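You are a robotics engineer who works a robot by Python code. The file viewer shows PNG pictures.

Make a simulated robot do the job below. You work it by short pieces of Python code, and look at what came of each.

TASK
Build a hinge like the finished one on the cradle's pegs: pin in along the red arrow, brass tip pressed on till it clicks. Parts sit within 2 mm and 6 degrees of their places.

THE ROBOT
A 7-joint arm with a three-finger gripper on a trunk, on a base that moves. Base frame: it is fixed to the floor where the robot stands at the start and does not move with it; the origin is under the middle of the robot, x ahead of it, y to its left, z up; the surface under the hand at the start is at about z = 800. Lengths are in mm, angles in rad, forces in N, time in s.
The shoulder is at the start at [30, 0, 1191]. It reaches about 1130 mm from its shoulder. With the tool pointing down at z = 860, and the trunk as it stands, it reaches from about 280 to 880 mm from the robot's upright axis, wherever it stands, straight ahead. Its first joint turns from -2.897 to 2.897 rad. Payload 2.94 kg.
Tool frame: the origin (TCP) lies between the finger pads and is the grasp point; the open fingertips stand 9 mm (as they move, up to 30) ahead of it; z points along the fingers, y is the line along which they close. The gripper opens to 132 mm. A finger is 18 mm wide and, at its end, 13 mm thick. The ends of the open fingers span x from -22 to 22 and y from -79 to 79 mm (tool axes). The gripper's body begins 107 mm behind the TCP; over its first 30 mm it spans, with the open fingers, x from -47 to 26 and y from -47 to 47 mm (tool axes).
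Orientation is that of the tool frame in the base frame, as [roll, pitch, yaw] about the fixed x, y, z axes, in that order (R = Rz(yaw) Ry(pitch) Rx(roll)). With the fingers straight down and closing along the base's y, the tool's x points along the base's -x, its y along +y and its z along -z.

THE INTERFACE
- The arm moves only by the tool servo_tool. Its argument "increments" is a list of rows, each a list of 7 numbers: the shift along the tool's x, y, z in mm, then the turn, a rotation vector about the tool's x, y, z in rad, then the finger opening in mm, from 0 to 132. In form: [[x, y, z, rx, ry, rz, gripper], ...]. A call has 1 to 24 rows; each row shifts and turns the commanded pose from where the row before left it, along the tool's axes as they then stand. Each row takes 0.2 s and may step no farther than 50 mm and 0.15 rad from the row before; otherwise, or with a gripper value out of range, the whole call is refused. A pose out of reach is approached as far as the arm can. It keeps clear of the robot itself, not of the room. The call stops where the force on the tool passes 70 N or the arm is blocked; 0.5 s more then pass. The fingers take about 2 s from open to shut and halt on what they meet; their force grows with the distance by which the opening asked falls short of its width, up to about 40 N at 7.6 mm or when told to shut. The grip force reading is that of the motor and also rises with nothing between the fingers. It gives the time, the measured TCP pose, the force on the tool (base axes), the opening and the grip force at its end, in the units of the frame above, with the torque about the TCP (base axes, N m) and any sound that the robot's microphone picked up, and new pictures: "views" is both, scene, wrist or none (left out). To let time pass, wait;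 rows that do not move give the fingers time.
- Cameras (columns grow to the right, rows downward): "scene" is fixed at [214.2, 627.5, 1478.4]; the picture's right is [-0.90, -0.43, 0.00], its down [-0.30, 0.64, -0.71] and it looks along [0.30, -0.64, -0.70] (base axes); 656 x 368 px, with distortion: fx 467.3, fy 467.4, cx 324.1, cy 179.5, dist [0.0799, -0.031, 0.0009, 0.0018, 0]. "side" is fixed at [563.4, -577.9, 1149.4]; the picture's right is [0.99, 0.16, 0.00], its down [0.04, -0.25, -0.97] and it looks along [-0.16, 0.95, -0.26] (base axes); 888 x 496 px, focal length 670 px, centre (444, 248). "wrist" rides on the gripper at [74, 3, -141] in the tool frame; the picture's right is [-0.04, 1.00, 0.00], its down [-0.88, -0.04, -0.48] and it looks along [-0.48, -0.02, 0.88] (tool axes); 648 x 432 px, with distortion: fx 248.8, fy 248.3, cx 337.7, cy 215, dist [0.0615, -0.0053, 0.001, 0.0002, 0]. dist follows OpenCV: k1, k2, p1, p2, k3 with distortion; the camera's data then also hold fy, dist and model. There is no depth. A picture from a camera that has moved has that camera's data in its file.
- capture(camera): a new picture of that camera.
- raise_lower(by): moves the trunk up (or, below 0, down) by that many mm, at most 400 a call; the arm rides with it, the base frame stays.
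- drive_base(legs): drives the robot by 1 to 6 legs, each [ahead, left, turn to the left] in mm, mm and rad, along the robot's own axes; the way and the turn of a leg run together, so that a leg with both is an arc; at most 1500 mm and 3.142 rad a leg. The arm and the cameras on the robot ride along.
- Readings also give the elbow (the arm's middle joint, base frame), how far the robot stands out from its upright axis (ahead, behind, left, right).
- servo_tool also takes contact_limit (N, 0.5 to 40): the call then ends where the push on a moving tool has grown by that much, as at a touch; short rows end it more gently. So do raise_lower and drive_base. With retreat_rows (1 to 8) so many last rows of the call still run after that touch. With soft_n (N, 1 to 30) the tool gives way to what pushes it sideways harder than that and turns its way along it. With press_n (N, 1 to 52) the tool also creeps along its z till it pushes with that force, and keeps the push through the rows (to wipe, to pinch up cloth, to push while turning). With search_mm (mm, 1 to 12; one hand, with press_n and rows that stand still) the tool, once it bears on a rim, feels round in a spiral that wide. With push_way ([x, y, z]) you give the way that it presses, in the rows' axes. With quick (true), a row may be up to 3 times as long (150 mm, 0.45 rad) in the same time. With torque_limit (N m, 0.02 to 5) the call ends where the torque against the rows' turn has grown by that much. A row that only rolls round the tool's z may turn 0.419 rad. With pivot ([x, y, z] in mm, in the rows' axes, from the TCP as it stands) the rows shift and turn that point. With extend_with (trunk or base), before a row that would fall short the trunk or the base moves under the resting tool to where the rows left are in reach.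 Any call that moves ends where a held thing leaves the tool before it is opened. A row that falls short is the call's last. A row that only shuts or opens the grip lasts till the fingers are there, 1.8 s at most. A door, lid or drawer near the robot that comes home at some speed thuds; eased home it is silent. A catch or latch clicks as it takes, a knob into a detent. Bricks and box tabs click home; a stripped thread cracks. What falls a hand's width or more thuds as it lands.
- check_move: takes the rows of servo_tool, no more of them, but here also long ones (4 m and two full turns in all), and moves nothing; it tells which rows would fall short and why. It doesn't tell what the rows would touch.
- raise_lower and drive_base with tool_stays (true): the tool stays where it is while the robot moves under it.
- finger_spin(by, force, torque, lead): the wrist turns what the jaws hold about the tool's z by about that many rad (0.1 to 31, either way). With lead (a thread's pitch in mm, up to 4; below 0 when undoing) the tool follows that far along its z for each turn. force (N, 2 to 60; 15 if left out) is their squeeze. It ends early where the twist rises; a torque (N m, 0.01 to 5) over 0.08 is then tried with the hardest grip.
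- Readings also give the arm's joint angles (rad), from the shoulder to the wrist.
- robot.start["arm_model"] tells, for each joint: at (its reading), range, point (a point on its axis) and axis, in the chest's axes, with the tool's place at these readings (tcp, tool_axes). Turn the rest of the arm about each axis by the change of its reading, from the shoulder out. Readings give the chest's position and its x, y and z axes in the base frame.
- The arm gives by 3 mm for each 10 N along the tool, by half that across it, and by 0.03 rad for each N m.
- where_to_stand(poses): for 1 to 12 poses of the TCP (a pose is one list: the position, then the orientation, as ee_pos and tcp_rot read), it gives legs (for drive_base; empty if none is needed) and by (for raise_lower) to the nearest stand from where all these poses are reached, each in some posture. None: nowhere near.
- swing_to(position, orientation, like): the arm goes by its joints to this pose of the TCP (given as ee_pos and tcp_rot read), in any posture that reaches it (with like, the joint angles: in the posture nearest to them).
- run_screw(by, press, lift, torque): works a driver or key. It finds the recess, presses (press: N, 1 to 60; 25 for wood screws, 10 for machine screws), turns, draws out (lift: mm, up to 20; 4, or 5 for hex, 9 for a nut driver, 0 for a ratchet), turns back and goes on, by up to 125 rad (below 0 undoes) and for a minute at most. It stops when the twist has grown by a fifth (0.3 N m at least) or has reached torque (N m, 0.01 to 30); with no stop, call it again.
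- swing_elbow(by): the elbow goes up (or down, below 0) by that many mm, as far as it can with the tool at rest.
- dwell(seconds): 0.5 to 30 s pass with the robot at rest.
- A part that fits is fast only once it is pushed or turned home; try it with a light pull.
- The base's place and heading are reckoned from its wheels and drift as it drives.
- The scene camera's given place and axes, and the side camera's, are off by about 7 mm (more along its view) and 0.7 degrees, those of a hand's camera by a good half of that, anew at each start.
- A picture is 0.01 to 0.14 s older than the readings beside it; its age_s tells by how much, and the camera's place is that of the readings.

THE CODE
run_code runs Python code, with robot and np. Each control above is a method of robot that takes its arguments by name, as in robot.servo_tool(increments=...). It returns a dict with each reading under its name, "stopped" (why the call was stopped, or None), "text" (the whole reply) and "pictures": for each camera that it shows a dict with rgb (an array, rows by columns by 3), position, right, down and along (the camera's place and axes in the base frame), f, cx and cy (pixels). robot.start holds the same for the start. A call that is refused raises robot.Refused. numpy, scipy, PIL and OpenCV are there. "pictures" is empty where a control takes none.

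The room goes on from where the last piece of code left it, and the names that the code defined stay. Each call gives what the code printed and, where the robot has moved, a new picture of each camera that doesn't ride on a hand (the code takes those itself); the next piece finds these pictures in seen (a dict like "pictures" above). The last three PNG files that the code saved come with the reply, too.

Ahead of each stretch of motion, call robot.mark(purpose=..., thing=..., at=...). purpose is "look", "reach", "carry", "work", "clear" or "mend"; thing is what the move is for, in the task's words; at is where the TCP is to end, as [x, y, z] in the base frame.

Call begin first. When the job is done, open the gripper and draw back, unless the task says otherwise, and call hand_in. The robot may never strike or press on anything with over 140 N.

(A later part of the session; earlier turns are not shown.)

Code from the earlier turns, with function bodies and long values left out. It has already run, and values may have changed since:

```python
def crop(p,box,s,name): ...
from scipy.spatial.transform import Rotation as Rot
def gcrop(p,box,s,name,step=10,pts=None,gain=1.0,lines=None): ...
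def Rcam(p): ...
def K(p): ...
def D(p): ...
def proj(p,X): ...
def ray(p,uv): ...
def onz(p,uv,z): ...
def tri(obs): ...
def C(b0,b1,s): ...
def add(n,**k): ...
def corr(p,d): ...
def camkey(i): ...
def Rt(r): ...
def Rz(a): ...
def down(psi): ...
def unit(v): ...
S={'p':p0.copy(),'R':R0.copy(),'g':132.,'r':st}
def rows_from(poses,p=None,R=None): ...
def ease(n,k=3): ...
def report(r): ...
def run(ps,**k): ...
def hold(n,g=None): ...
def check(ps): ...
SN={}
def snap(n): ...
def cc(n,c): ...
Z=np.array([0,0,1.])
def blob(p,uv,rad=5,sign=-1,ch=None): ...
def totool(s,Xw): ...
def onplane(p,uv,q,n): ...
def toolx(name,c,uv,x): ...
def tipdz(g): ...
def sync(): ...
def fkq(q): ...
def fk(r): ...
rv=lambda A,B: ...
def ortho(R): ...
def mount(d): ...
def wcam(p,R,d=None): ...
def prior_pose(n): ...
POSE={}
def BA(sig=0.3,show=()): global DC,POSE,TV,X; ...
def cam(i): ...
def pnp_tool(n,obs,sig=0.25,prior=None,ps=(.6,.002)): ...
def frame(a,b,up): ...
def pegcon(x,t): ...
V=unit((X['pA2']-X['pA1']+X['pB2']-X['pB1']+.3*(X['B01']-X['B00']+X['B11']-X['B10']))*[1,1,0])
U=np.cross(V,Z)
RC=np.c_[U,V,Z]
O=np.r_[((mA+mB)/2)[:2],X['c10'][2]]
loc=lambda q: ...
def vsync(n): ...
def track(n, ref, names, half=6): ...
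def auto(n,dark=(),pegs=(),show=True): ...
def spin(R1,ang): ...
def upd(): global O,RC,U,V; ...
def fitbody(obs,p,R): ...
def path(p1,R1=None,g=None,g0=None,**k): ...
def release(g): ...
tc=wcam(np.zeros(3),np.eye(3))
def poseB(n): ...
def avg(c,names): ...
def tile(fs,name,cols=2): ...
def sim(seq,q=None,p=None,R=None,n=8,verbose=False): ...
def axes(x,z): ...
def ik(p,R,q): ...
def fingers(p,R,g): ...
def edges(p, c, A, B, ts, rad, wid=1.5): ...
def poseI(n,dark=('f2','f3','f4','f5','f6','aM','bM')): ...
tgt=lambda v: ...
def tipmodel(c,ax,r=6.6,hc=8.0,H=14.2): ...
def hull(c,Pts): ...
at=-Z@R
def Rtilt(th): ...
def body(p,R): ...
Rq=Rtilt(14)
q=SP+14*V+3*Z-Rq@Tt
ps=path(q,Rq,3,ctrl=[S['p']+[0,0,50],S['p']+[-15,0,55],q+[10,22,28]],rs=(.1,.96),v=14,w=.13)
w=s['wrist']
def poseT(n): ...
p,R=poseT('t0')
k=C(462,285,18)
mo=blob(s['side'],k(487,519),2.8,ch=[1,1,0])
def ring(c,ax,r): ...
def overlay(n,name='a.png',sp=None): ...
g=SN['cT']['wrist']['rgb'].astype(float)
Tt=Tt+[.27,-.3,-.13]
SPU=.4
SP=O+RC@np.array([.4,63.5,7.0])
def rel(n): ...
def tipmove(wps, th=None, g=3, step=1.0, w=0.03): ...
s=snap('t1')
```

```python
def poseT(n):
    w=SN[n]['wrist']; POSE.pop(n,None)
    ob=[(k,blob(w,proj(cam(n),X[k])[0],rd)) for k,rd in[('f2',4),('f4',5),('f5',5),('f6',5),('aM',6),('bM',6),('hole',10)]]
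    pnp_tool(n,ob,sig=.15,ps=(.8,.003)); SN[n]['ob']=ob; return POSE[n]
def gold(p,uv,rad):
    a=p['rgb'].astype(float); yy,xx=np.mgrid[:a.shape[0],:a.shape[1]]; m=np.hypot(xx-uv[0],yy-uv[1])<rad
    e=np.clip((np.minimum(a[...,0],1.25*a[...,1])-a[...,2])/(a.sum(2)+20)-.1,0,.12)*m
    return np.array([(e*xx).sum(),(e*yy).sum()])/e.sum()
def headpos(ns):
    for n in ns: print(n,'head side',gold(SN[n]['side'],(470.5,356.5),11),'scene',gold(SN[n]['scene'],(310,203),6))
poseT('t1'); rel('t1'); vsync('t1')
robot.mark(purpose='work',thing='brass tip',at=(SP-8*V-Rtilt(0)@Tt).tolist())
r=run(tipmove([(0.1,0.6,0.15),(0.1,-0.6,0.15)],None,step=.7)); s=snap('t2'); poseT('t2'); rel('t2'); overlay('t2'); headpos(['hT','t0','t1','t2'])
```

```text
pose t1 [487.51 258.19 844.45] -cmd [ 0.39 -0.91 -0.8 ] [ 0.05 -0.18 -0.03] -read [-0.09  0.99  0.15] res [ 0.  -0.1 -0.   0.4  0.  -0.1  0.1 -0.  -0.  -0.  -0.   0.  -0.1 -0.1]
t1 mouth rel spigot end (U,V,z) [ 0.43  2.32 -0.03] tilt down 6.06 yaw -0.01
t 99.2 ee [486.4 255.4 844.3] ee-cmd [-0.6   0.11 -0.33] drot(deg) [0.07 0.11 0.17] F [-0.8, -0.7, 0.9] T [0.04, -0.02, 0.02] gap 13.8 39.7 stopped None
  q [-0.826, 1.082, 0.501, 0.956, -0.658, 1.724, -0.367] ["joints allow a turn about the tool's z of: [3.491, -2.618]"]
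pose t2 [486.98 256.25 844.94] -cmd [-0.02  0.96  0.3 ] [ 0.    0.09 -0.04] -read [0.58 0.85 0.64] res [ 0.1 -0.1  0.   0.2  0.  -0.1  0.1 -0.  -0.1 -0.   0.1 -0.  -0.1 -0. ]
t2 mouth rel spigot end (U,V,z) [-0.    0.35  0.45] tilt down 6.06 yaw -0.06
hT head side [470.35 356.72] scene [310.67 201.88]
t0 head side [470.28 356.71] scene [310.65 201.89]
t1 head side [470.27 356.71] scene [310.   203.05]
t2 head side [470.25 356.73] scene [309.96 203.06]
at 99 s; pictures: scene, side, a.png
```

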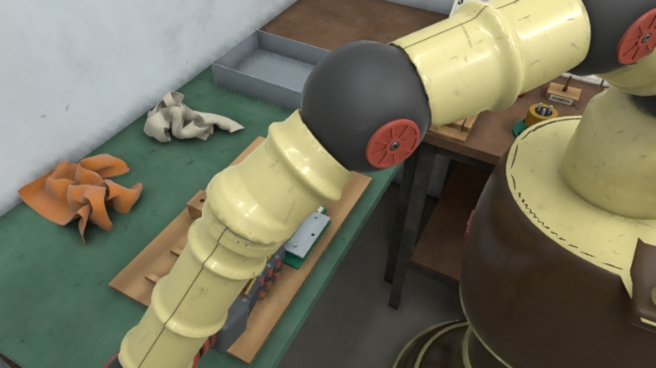

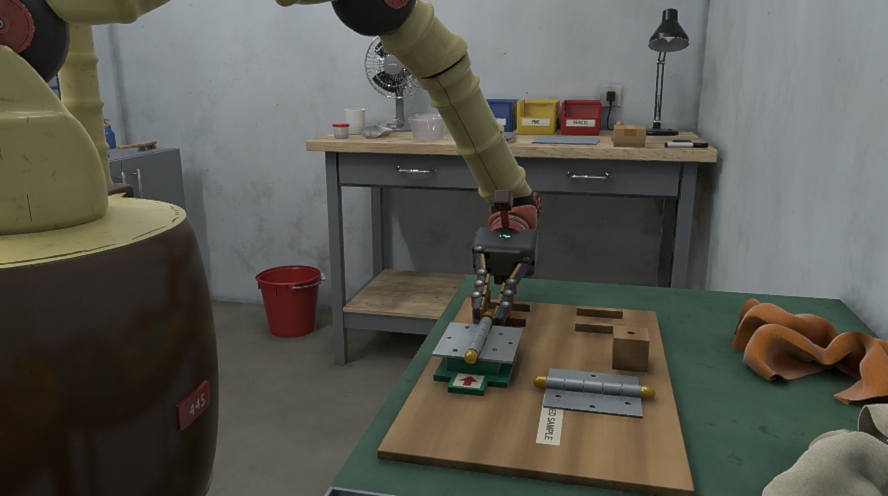

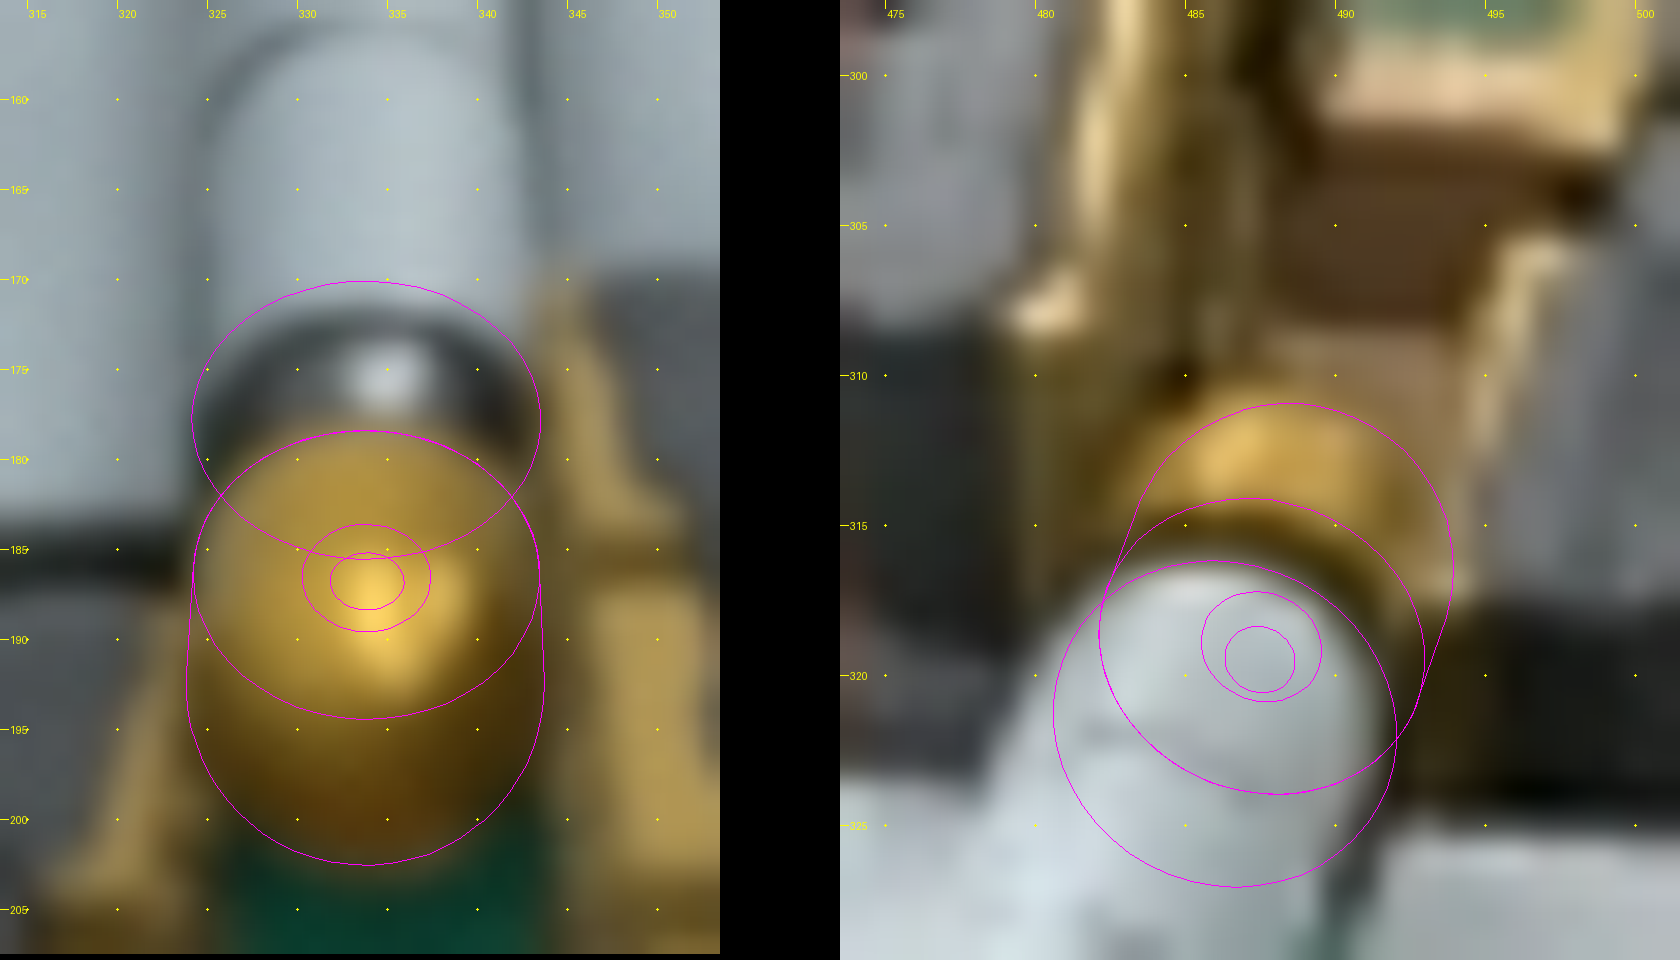

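```python
vsync('t2')
r=run(tipmove([(0.0,-1.3,0.25),(0.0,-2.8,-0.3)],None,step=.6)); s=snap('t3'); poseT('t3'); rel('t3'); overlay('t3'); headpos(['t2','t3'])
for j,n in enumerate(['t2','t3']):
    u=proj(cam(n),O+RC@[0,-50,10])[0].round().astype(int); gcrop(SN[n]['wrist'],(u[0]-15,u[1]-15,u[0]+15,u[1]+15),16,f't{j}.png',step=5,gain=1.2,lines=[proj(cam(n),ring(O+RC@[0,-53,7.2],V,7))])
    gcrop(SN[n]['side'],(456,340,486,370),16,f't{j+2}.png',step=5,gain=1.4)
tile(['t0.png','t1.png','t2.png','t3.png'],'b.png')
```

```text
t 100.7 ee [486.5 252.4 844.9] ee-cmd [-0.3  -0.7   0.72] drot(deg) [0.06 0.02 0.21] F [0.8, 0.2, 1.4] T [-0.01, 0.01, -0.01] gap 13.8 39.9 stopped None
  q [-0.822, 1.082, 0.504, 0.96, -0.66, 1.719, -0.365] ["joints allow a turn about the tool's z of: [3.491, -2.618]"]
pose t3 [487.03 253.24 843.92] -cmd [ 0.23  0.14 -0.27] [ 0.02 -0.05  0.06] -read [ 0.53  0.84 -0.98] res [ 0.1 -0.1 -0.   0.3  0.  -0.1  0.1 -0.1 -0.   0.  -0.  -0.  -0.1 -0. ]
t3 mouth rel spigot end (U,V,z) [ 0.26 -2.65 -0.58] tilt down 6.08 yaw 0.01
t2 head side [470.25 356.73] scene [309.96 203.06]
t3 head side [470.21 356.61] scene [309.97 202.99]
at 101 s; pictures: scene, side, a.png, b.png
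```

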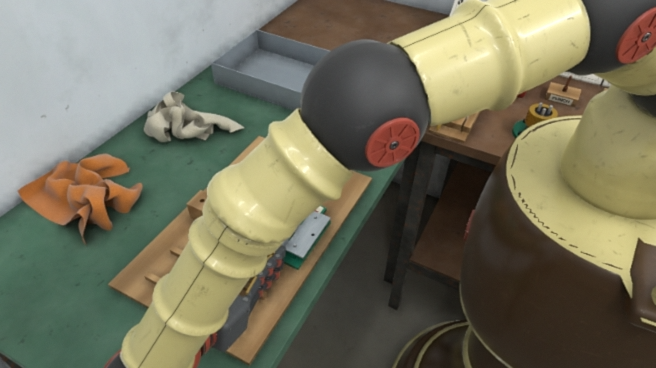

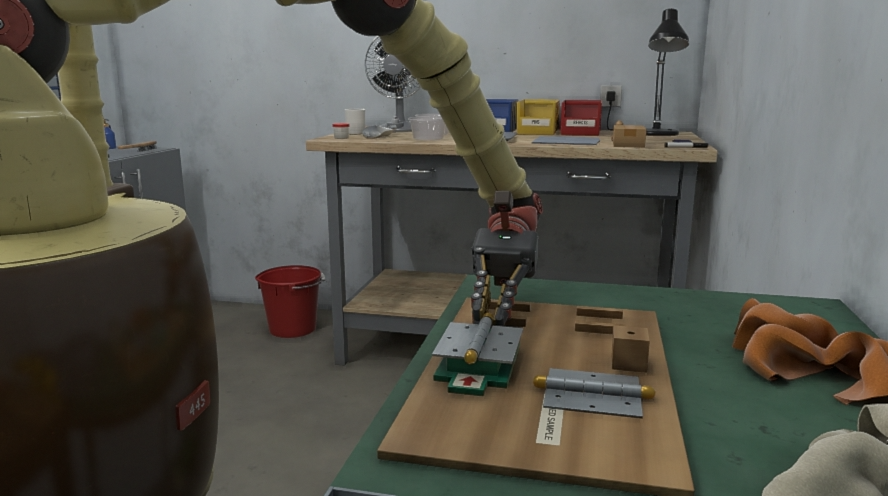

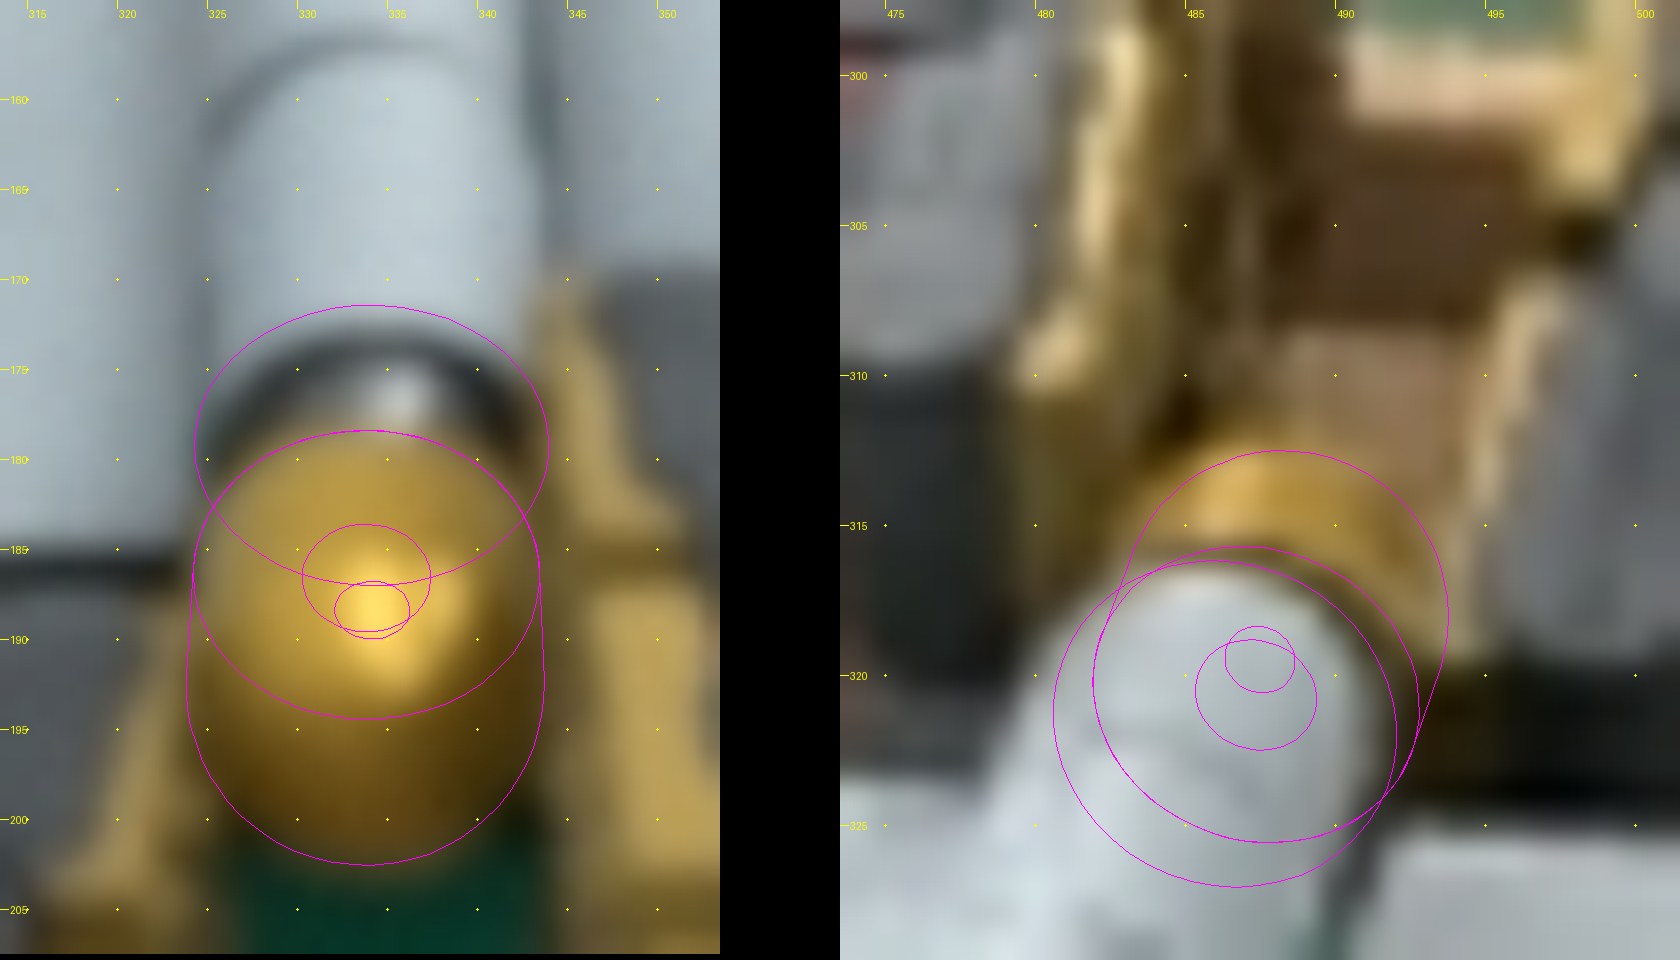

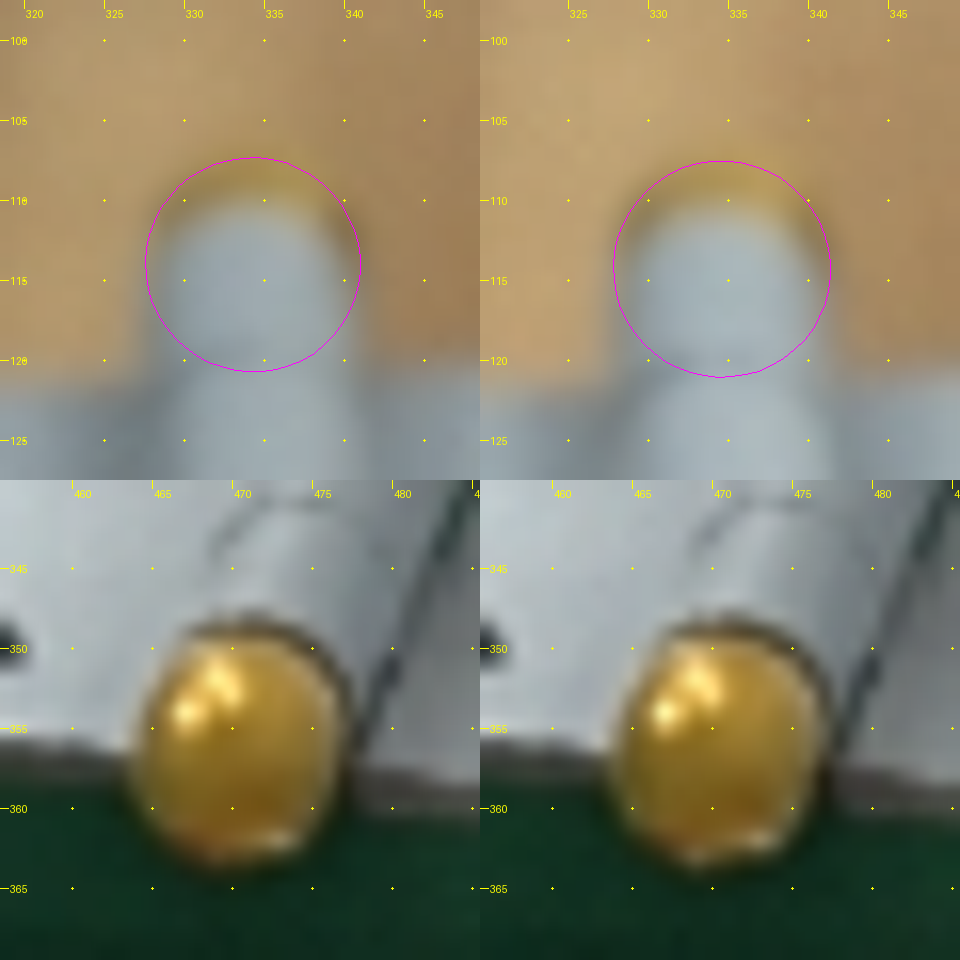

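```python
vsync('t3')
r=run(tipmove([(0.15,-5.0,-0.35)],1.5,step=.5,w=.012)); s=snap('t4'); poseT('t4'); rel('t4'); overlay('t4'); headpos(['t3','t4'])
```

```text
t 102.6 ee [486.2 249.9 843.1] ee-cmd [-0.59 -1.09  1.53] drot(deg) [-0.14 -0.   -0.19] F [-0.2, -0.4, -0.8] T [0.03, -0.03, -0.03] gap 13.8 39.9 stopped None
  q [-0.824, 1.141, 0.483, 0.923, -0.684, 1.794, -0.368] ["joints allow a turn about the tool's z of: [3.491, -2.618]"]
pose t4 [487.46 250.59 842.93] -cmd [ 0.68 -0.4   1.35] [-0.09 -0.07 -0.24] -read [ 1.26  0.69 -0.17] res [ 0.  -0.1 -0.1  0.3  0.1 -0.   0.2  0.  -0.1  0.  -0.   0.  -0.1 -0.1]
t4 mouth rel spigot end (U,V,z) [ 0.71 -5.36  1.05] tilt down 1.42 yaw -0.24
t3 head side [470.21 356.61] scene [309.97 202.99]
t4 head side [470.3  356.79] scene [309.39 204.1 ]
at 103 s; pictures: scene, side, a.png
```

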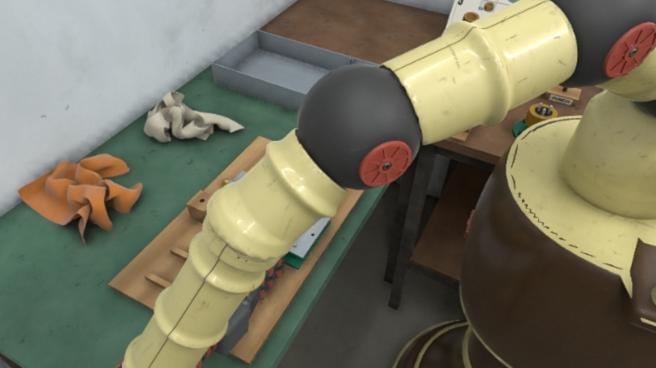

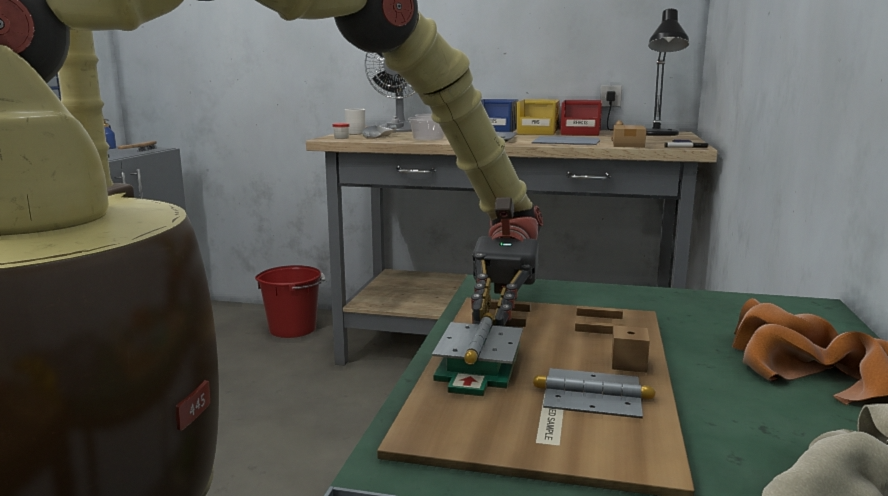

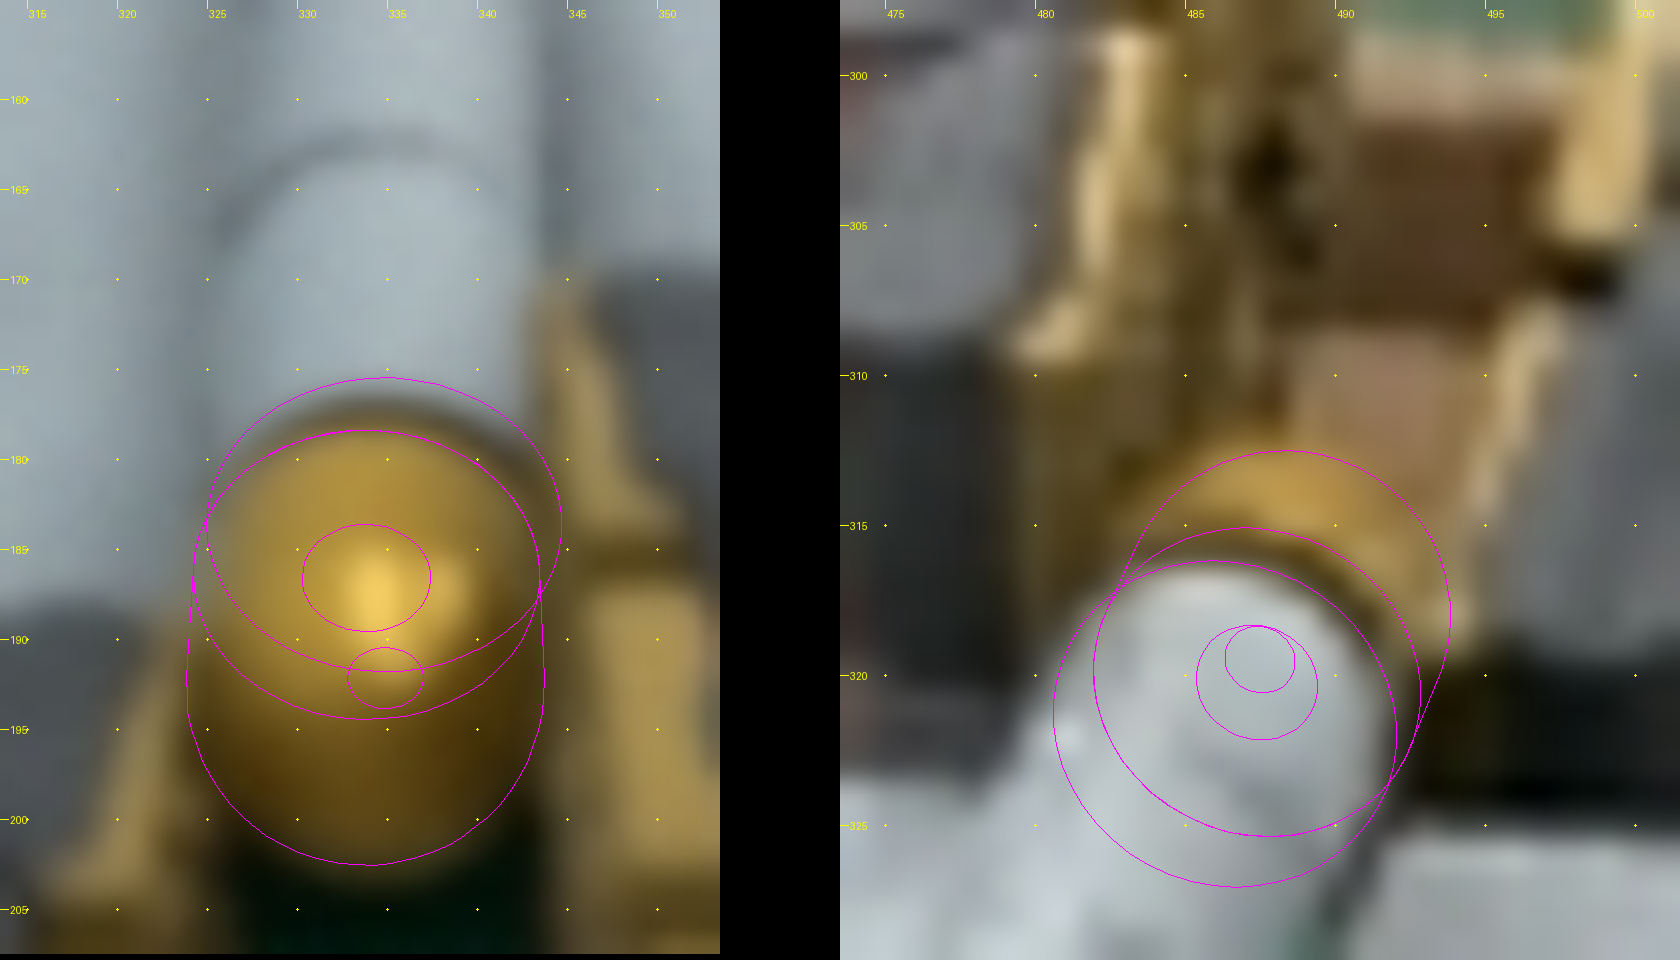

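```python
vsync('t4')
r=run(tipmove([(0.35,-6.3,0.4),(0.3,-8.8,0.3)],None,step=.7),contact_limit=5); s=snap('t5'); poseT('t5'); rel('t5'); overlay('t5'); headpos(['t2','t4','t5'])
for j,n in enumerate(['t4','t5']):
    u=proj(cam(n),O+RC@[0,-50,10])[0].round().astype(int); gcrop(SN[n]['wrist'],(u[0]-15,u[1]-15,u[0]+15,u[1]+15),16,f't{j}.png',step=5,gain=1.2,lines=[proj(cam(n),ring(O+RC@[0,-53,7.2],V,7))])
    gcrop(SN[n]['side'],(456,340,486,370),16,f't{j+2}.png',step=5,gain=1.4)
tile(['t0.png','t1.png','t2.png','t3.png'],'b.png')
```

```text
t 104.5 ee [486.7 247.3 842.6] ee-cmd [-0.15  0.12  0.42] drot(deg) [-0.05  0.09  0.04] F [0.0, -0.4, 0.4] T [0.0, -0.01, 0.01] gap 13.8 40.0 stopped None
  q [-0.822, 1.136, 0.489, 0.932, -0.684, 1.787, -0.363] ["joints allow a turn about the tool's z of: [3.491, -2.618]"]
pose t5 [486.65 247.49 842.08] -cmd [-0.2   0.31 -0.1 ] [0.05 0.01 0.02] -read [-0.05  0.19 -0.52] res [-0.1 -0.1  0.1  0.2  0.1 -0.1  0.   0.   0.   0.  -0.2  0.  -0.  -0.1]
t5 mouth rel spigot end (U,V,z) [ 0.09 -8.51  0.17] tilt down 1.46 yaw -0.22
t2 head side [470.25 356.73] scene [309.96 203.06]
t4 head side [470.3  356.79] scene [309.39 204.1 ]
t5 head side [470.   357.58] scene [309.49 203.95]
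at 104 s; pictures: scene, side, a.png, b.png
```

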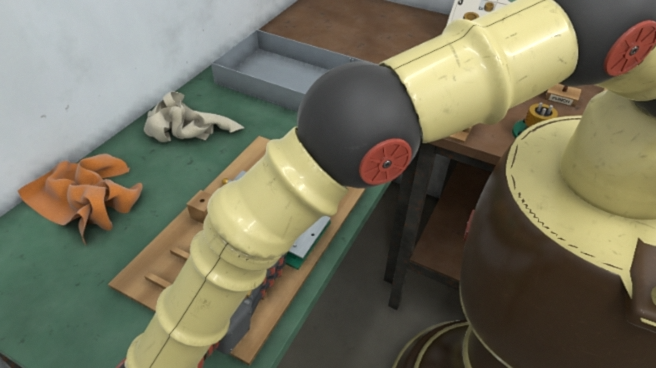

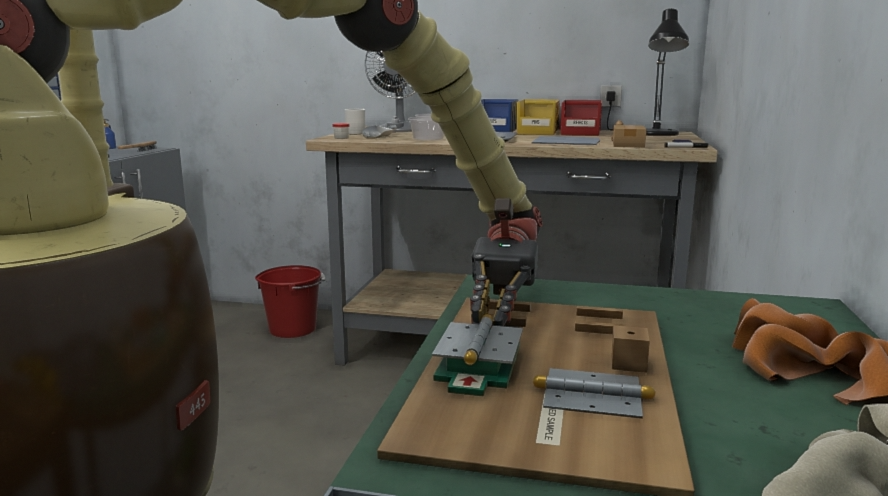

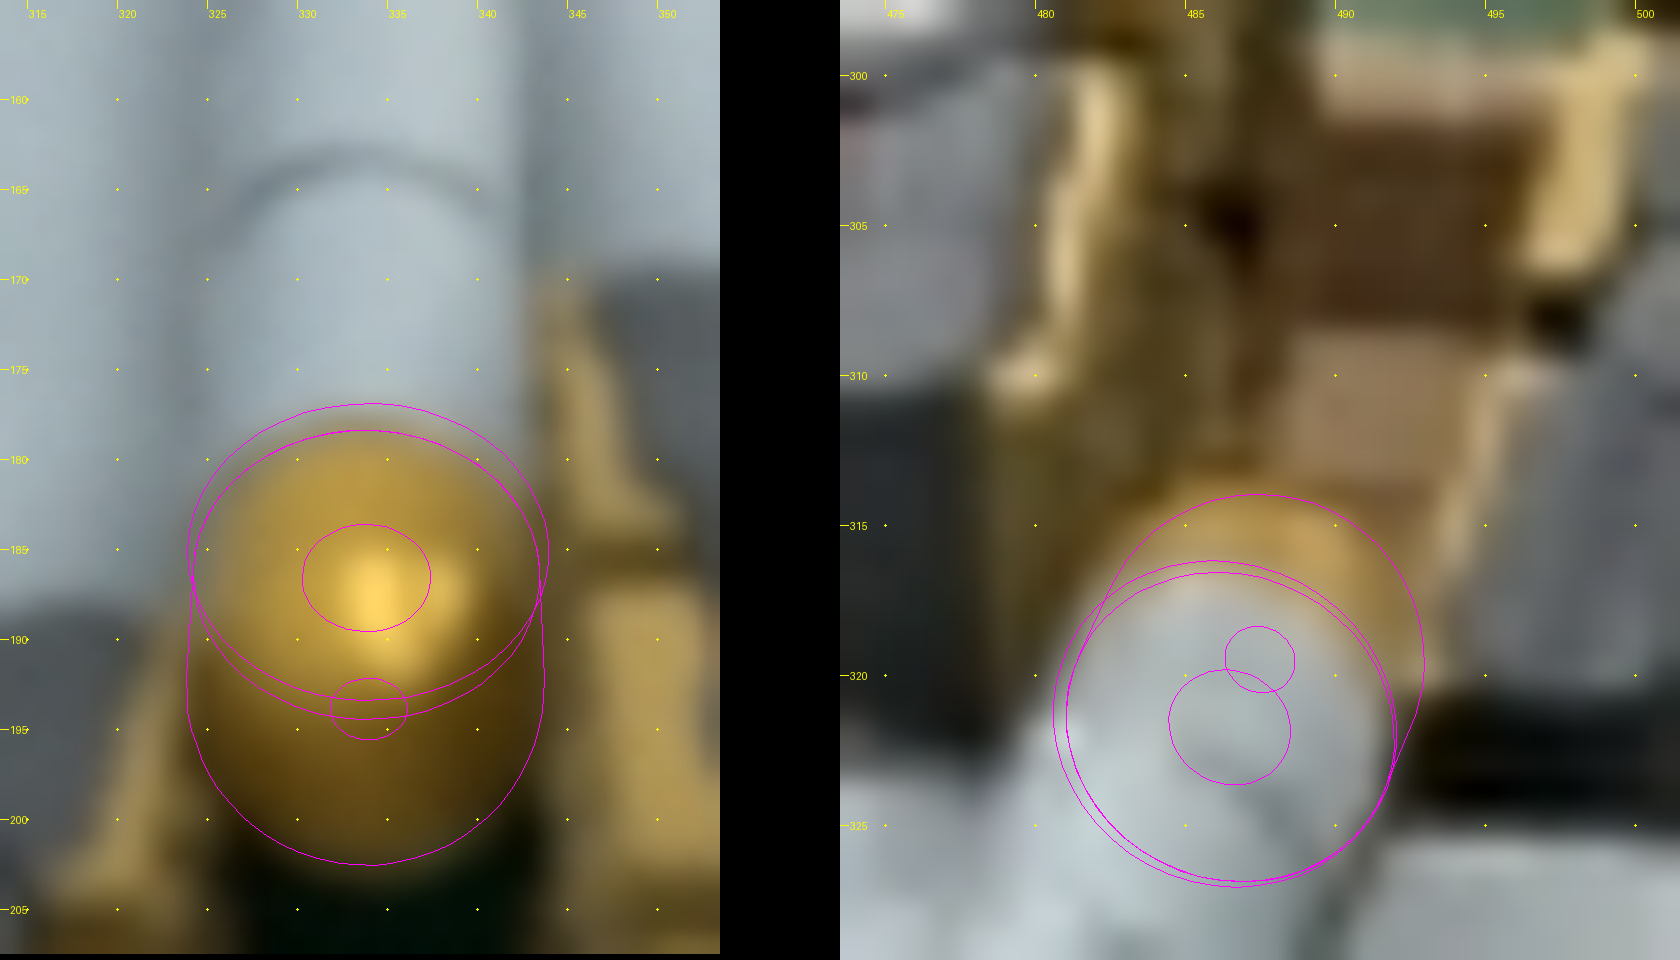

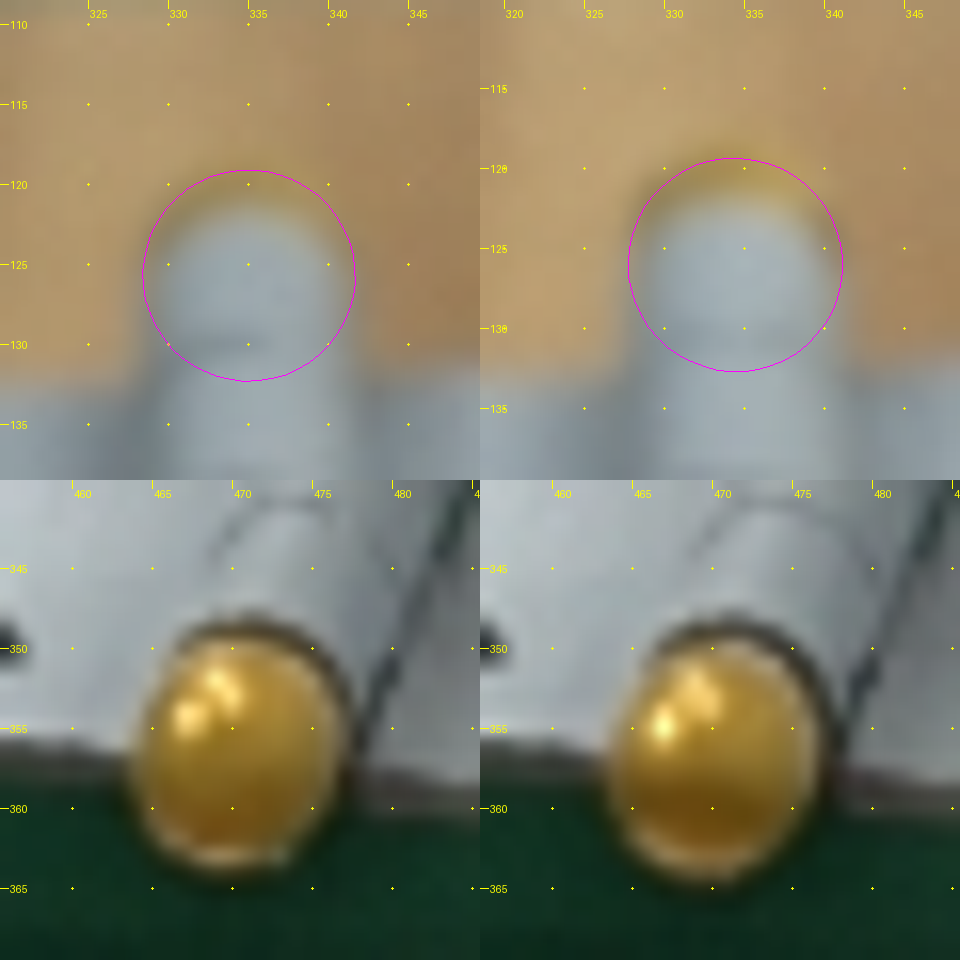

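```python
vsync('t5')
Rs=Rot.from_rotvec(U*np.radians(-6)).as_matrix()@down(176.6); cs=np.array([0,0.6,-4.7]); CP=O+RC@np.array([.3,3.2,7.1]); psq=CP-Rs@cs; hv=psq-30*Rs[:,2]
ps=path(hv,Rs,132,g0=24,ctrl=[S['p']+[0,14,35],S['p']+[0,5,75],hv+[0,15,45]],rs=(.12,.92),gs=(.2,.75),v=14,w=.14)
for p,R,g in ps:
    F=np.concatenate([fingers(p,R,gg) for gg in np.linspace(24,g,5)]); L=loc(F); m=(abs(L[:,0])<50)&(L[:,1]<58)&(L[:,1]>-66)
    print(loc(p),round(g),'low over hinge',L[m,2].min().round() if m.any() else None,'to tip',np.linalg.norm(L-[.3,62.5,7.1],axis=1).min().round(1),'low',F[:,2].min().round(),body(p,R)[:,2].min().round())
check(ps); sim([('hv',hv,Rs)])
```

```text
[ 0.25 88.16  9.54] 24 low over hinge 11.0 to tip 12.9 low 816.0 825.0
[ 0.15 89.8  14.64] 24 low over hinge 29.0 to tip 11.9 low 821.0 830.0
[ 0.03 91.5  22.5 ] 24 low over hinge 37.0 to tip 11.8 low 829.0 837.0
[-0.06 92.09 30.52] 24 low over hinge 44.0 to tip 13.1 low 837.0 851.0
[-0.13 91.33 38.51] 28 low over hinge 32.0 to tip 14.5 low 844.0 867.0
[-0.18 88.93 46.18] 39 low over hinge 29.0 to tip 16.8 low 851.0 883.0
[-0.21 84.77 53.04] 50 low over hinge 26.0 to tip 20.8 low 855.0 899.0
[-0.23 79.   58.62] 61 low over hinge 29.0 to tip 25.4 low 856.0 914.0
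[-0.23 72.04 62.62] 72 low over hinge 32.0 to tip 28.7 low 856.0 929.0
[-0.24 64.37 65.01] 83 low over hinge 34.0 to tip 29.0 low 856.0 941.0
[-0.23 56.39 65.9 ] 94 low over hinge 31.0 to tip 28.0 low 856.0 952.0
[-0.22 48.36 65.44] 105 low over hinge 28.0 to tip 25.3 low 855.0 961.0
[-0.2  40.5  63.75] 116 low over hinge 24.0 to tip 21.5 low 854.0 967.0
[-0.16 32.98 60.93] 127 low over hinge 22.0 to tip 16.8 low 852.0 973.0
[-0.11 25.94 57.04] 132 low over hinge 17.0 to tip 10.8 low 850.0 976.0
[-0.04 19.58 52.13] 132 low over hinge 14.0 to tip 7.0 low 848.0 979.0
[ 0.05 14.08 46.27] 132 low over hinge 10.0 to tip 6.1 low 845.0 979.0
[ 0.16  9.64 39.57] 132 low over hinge 5.0 to tip 3.0 low 840.0 976.0
[ 0.25  7.36 34.72] 132 low over hinge 0.0 to tip 2.3 low 835.0 971.0
[ 0.3   6.44 32.2 ] 132 low over hinge -2.0 to tip 0.6 low 833.0 969.0
every row is in reach
hv [-0.41  0.42  0.49  1.84 -0.21  0.45 -2.48] turn 110 min|q6| 0.45
at 104 s; pictures: scene, side
```

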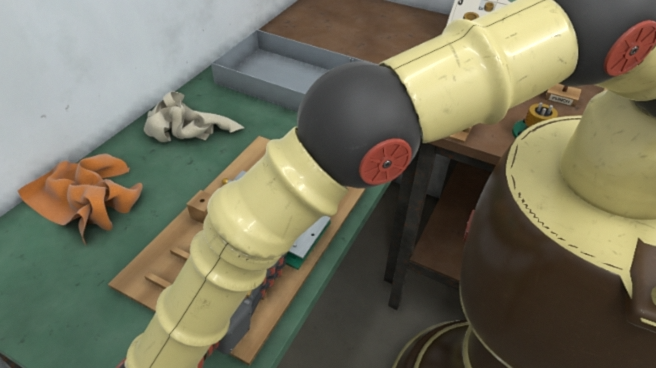

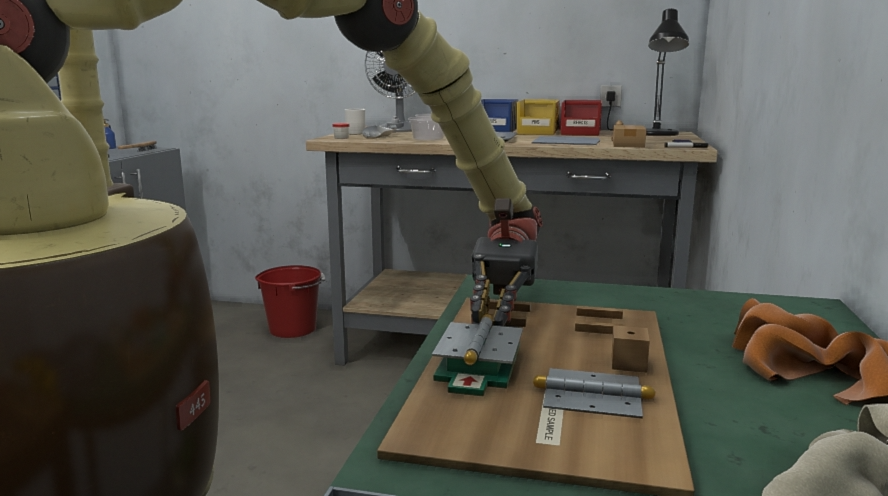

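```python
hv=psq-33*Rs[:,2]
ps=path(hv,Rs,132,g0=24,ctrl=[S['p']+[0,14,35],S['p']+[0,5,85],hv+[0,15,50]],rs=(.12,.92),gs=(.12,.6),v=14,w=.135)
G=[24]*5+[g for _,_,g in ps]; lo=[]
for i,(p,R,g) in enumerate(ps):
    L=loc(np.concatenate([fingers(p,R,gg) for gg in np.linspace(G[i],g,5)])); m=(abs(L[:,0])<50)&(L[:,1]<55)&(L[:,1]>-66)
    lo.append((L[m,2].min() if m.any() else 99,np.linalg.norm(L-[.3,62.5,7.1],axis=1).min()))
lo=np.array(lo); print(lo.T.round()); assert lo[2:,0].min()>20 and lo[:,1].min()>10.5
robot.mark(purpose='clear',thing='brass tip',at=(S['p']+[0,5,30]).tolist())
release(24); s=snap('t6'); poseT('t6'); overlay('t6','c.png')
robot.mark(purpose='reach',thing='brass tip and pin head',at=psq.tolist())
r=run(ps); s=snap('s0'); w=s['wrist']; headpos(['t5','t6','s0'])
gcrop(w,(0,0,648,432),2,'a.png',step=50,pts=proj(cam('s0'),np.array(list(X.values()))))
gcrop(w,(205,100,465,260),6,'b.png')
```

```text
[[24. 99. 99. 46. 43. 35. 33. 36. 38. 43. 48. 51. 53. 54. 54. 53. 51. 42. 37. 34.]
 [13. 12. 12. 14. 15. 18. 23. 29. 33. 34. 34. 32. 30. 27. 26. 28. 31. 25. 19. 16.]]
t 105.2 ee [487.1 248.6 841.8] ee-cmd [ 0.45  1.11 -0.28] drot(deg) [0.08 0.08 0.14] F [0.4, 1.7, 0.5] T [0.02, -0.01, -0.01] gap 23.8 0.1 stopped None
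  q [-0.82, 1.138, 0.487, 0.93, -0.686, 1.789, -0.365] ['mean force: [0.52, 0.83, -0.03]', "joints allow a turn about the tool's z of: [3.491, -2.618]"]
pose t6 [487.35 248.   842.35] -cmd [0.7  0.52 0.27] [-0.04  0.06 -0.07] -read [ 0.25 -0.6   0.55] res [-0.  -0.1  0.1  0.2  0.1 -0.1  0.   0.   0.   0.  -0.2 -0.  -0.  -0.1]
t 109.5 ee [482.4 166.1 870.6] ee-cmd [ 0.52 -1.08  0.37] drot(deg) [0.07 0.05 0.31] F [-0.5, 0.2, 0.0] T [-0.01, 0.01, -0.02] gap 131.8 0.1 stopped None
  q [-0.403, 0.365, 0.543, 1.813, -0.202, 0.468, -2.503] ["joints allow a turn about the tool's z of: [5.411, -0.524]"]
t5 head side [470.   357.58] scene [309.49 203.95]
t6 head side [469.92 357.44] scene [309.54 203.93]
s0 head side [469.87 357.52] scene [310.82 201.95]
at 110 s; pictures: scene, side, c.png, a.png, b.png
```

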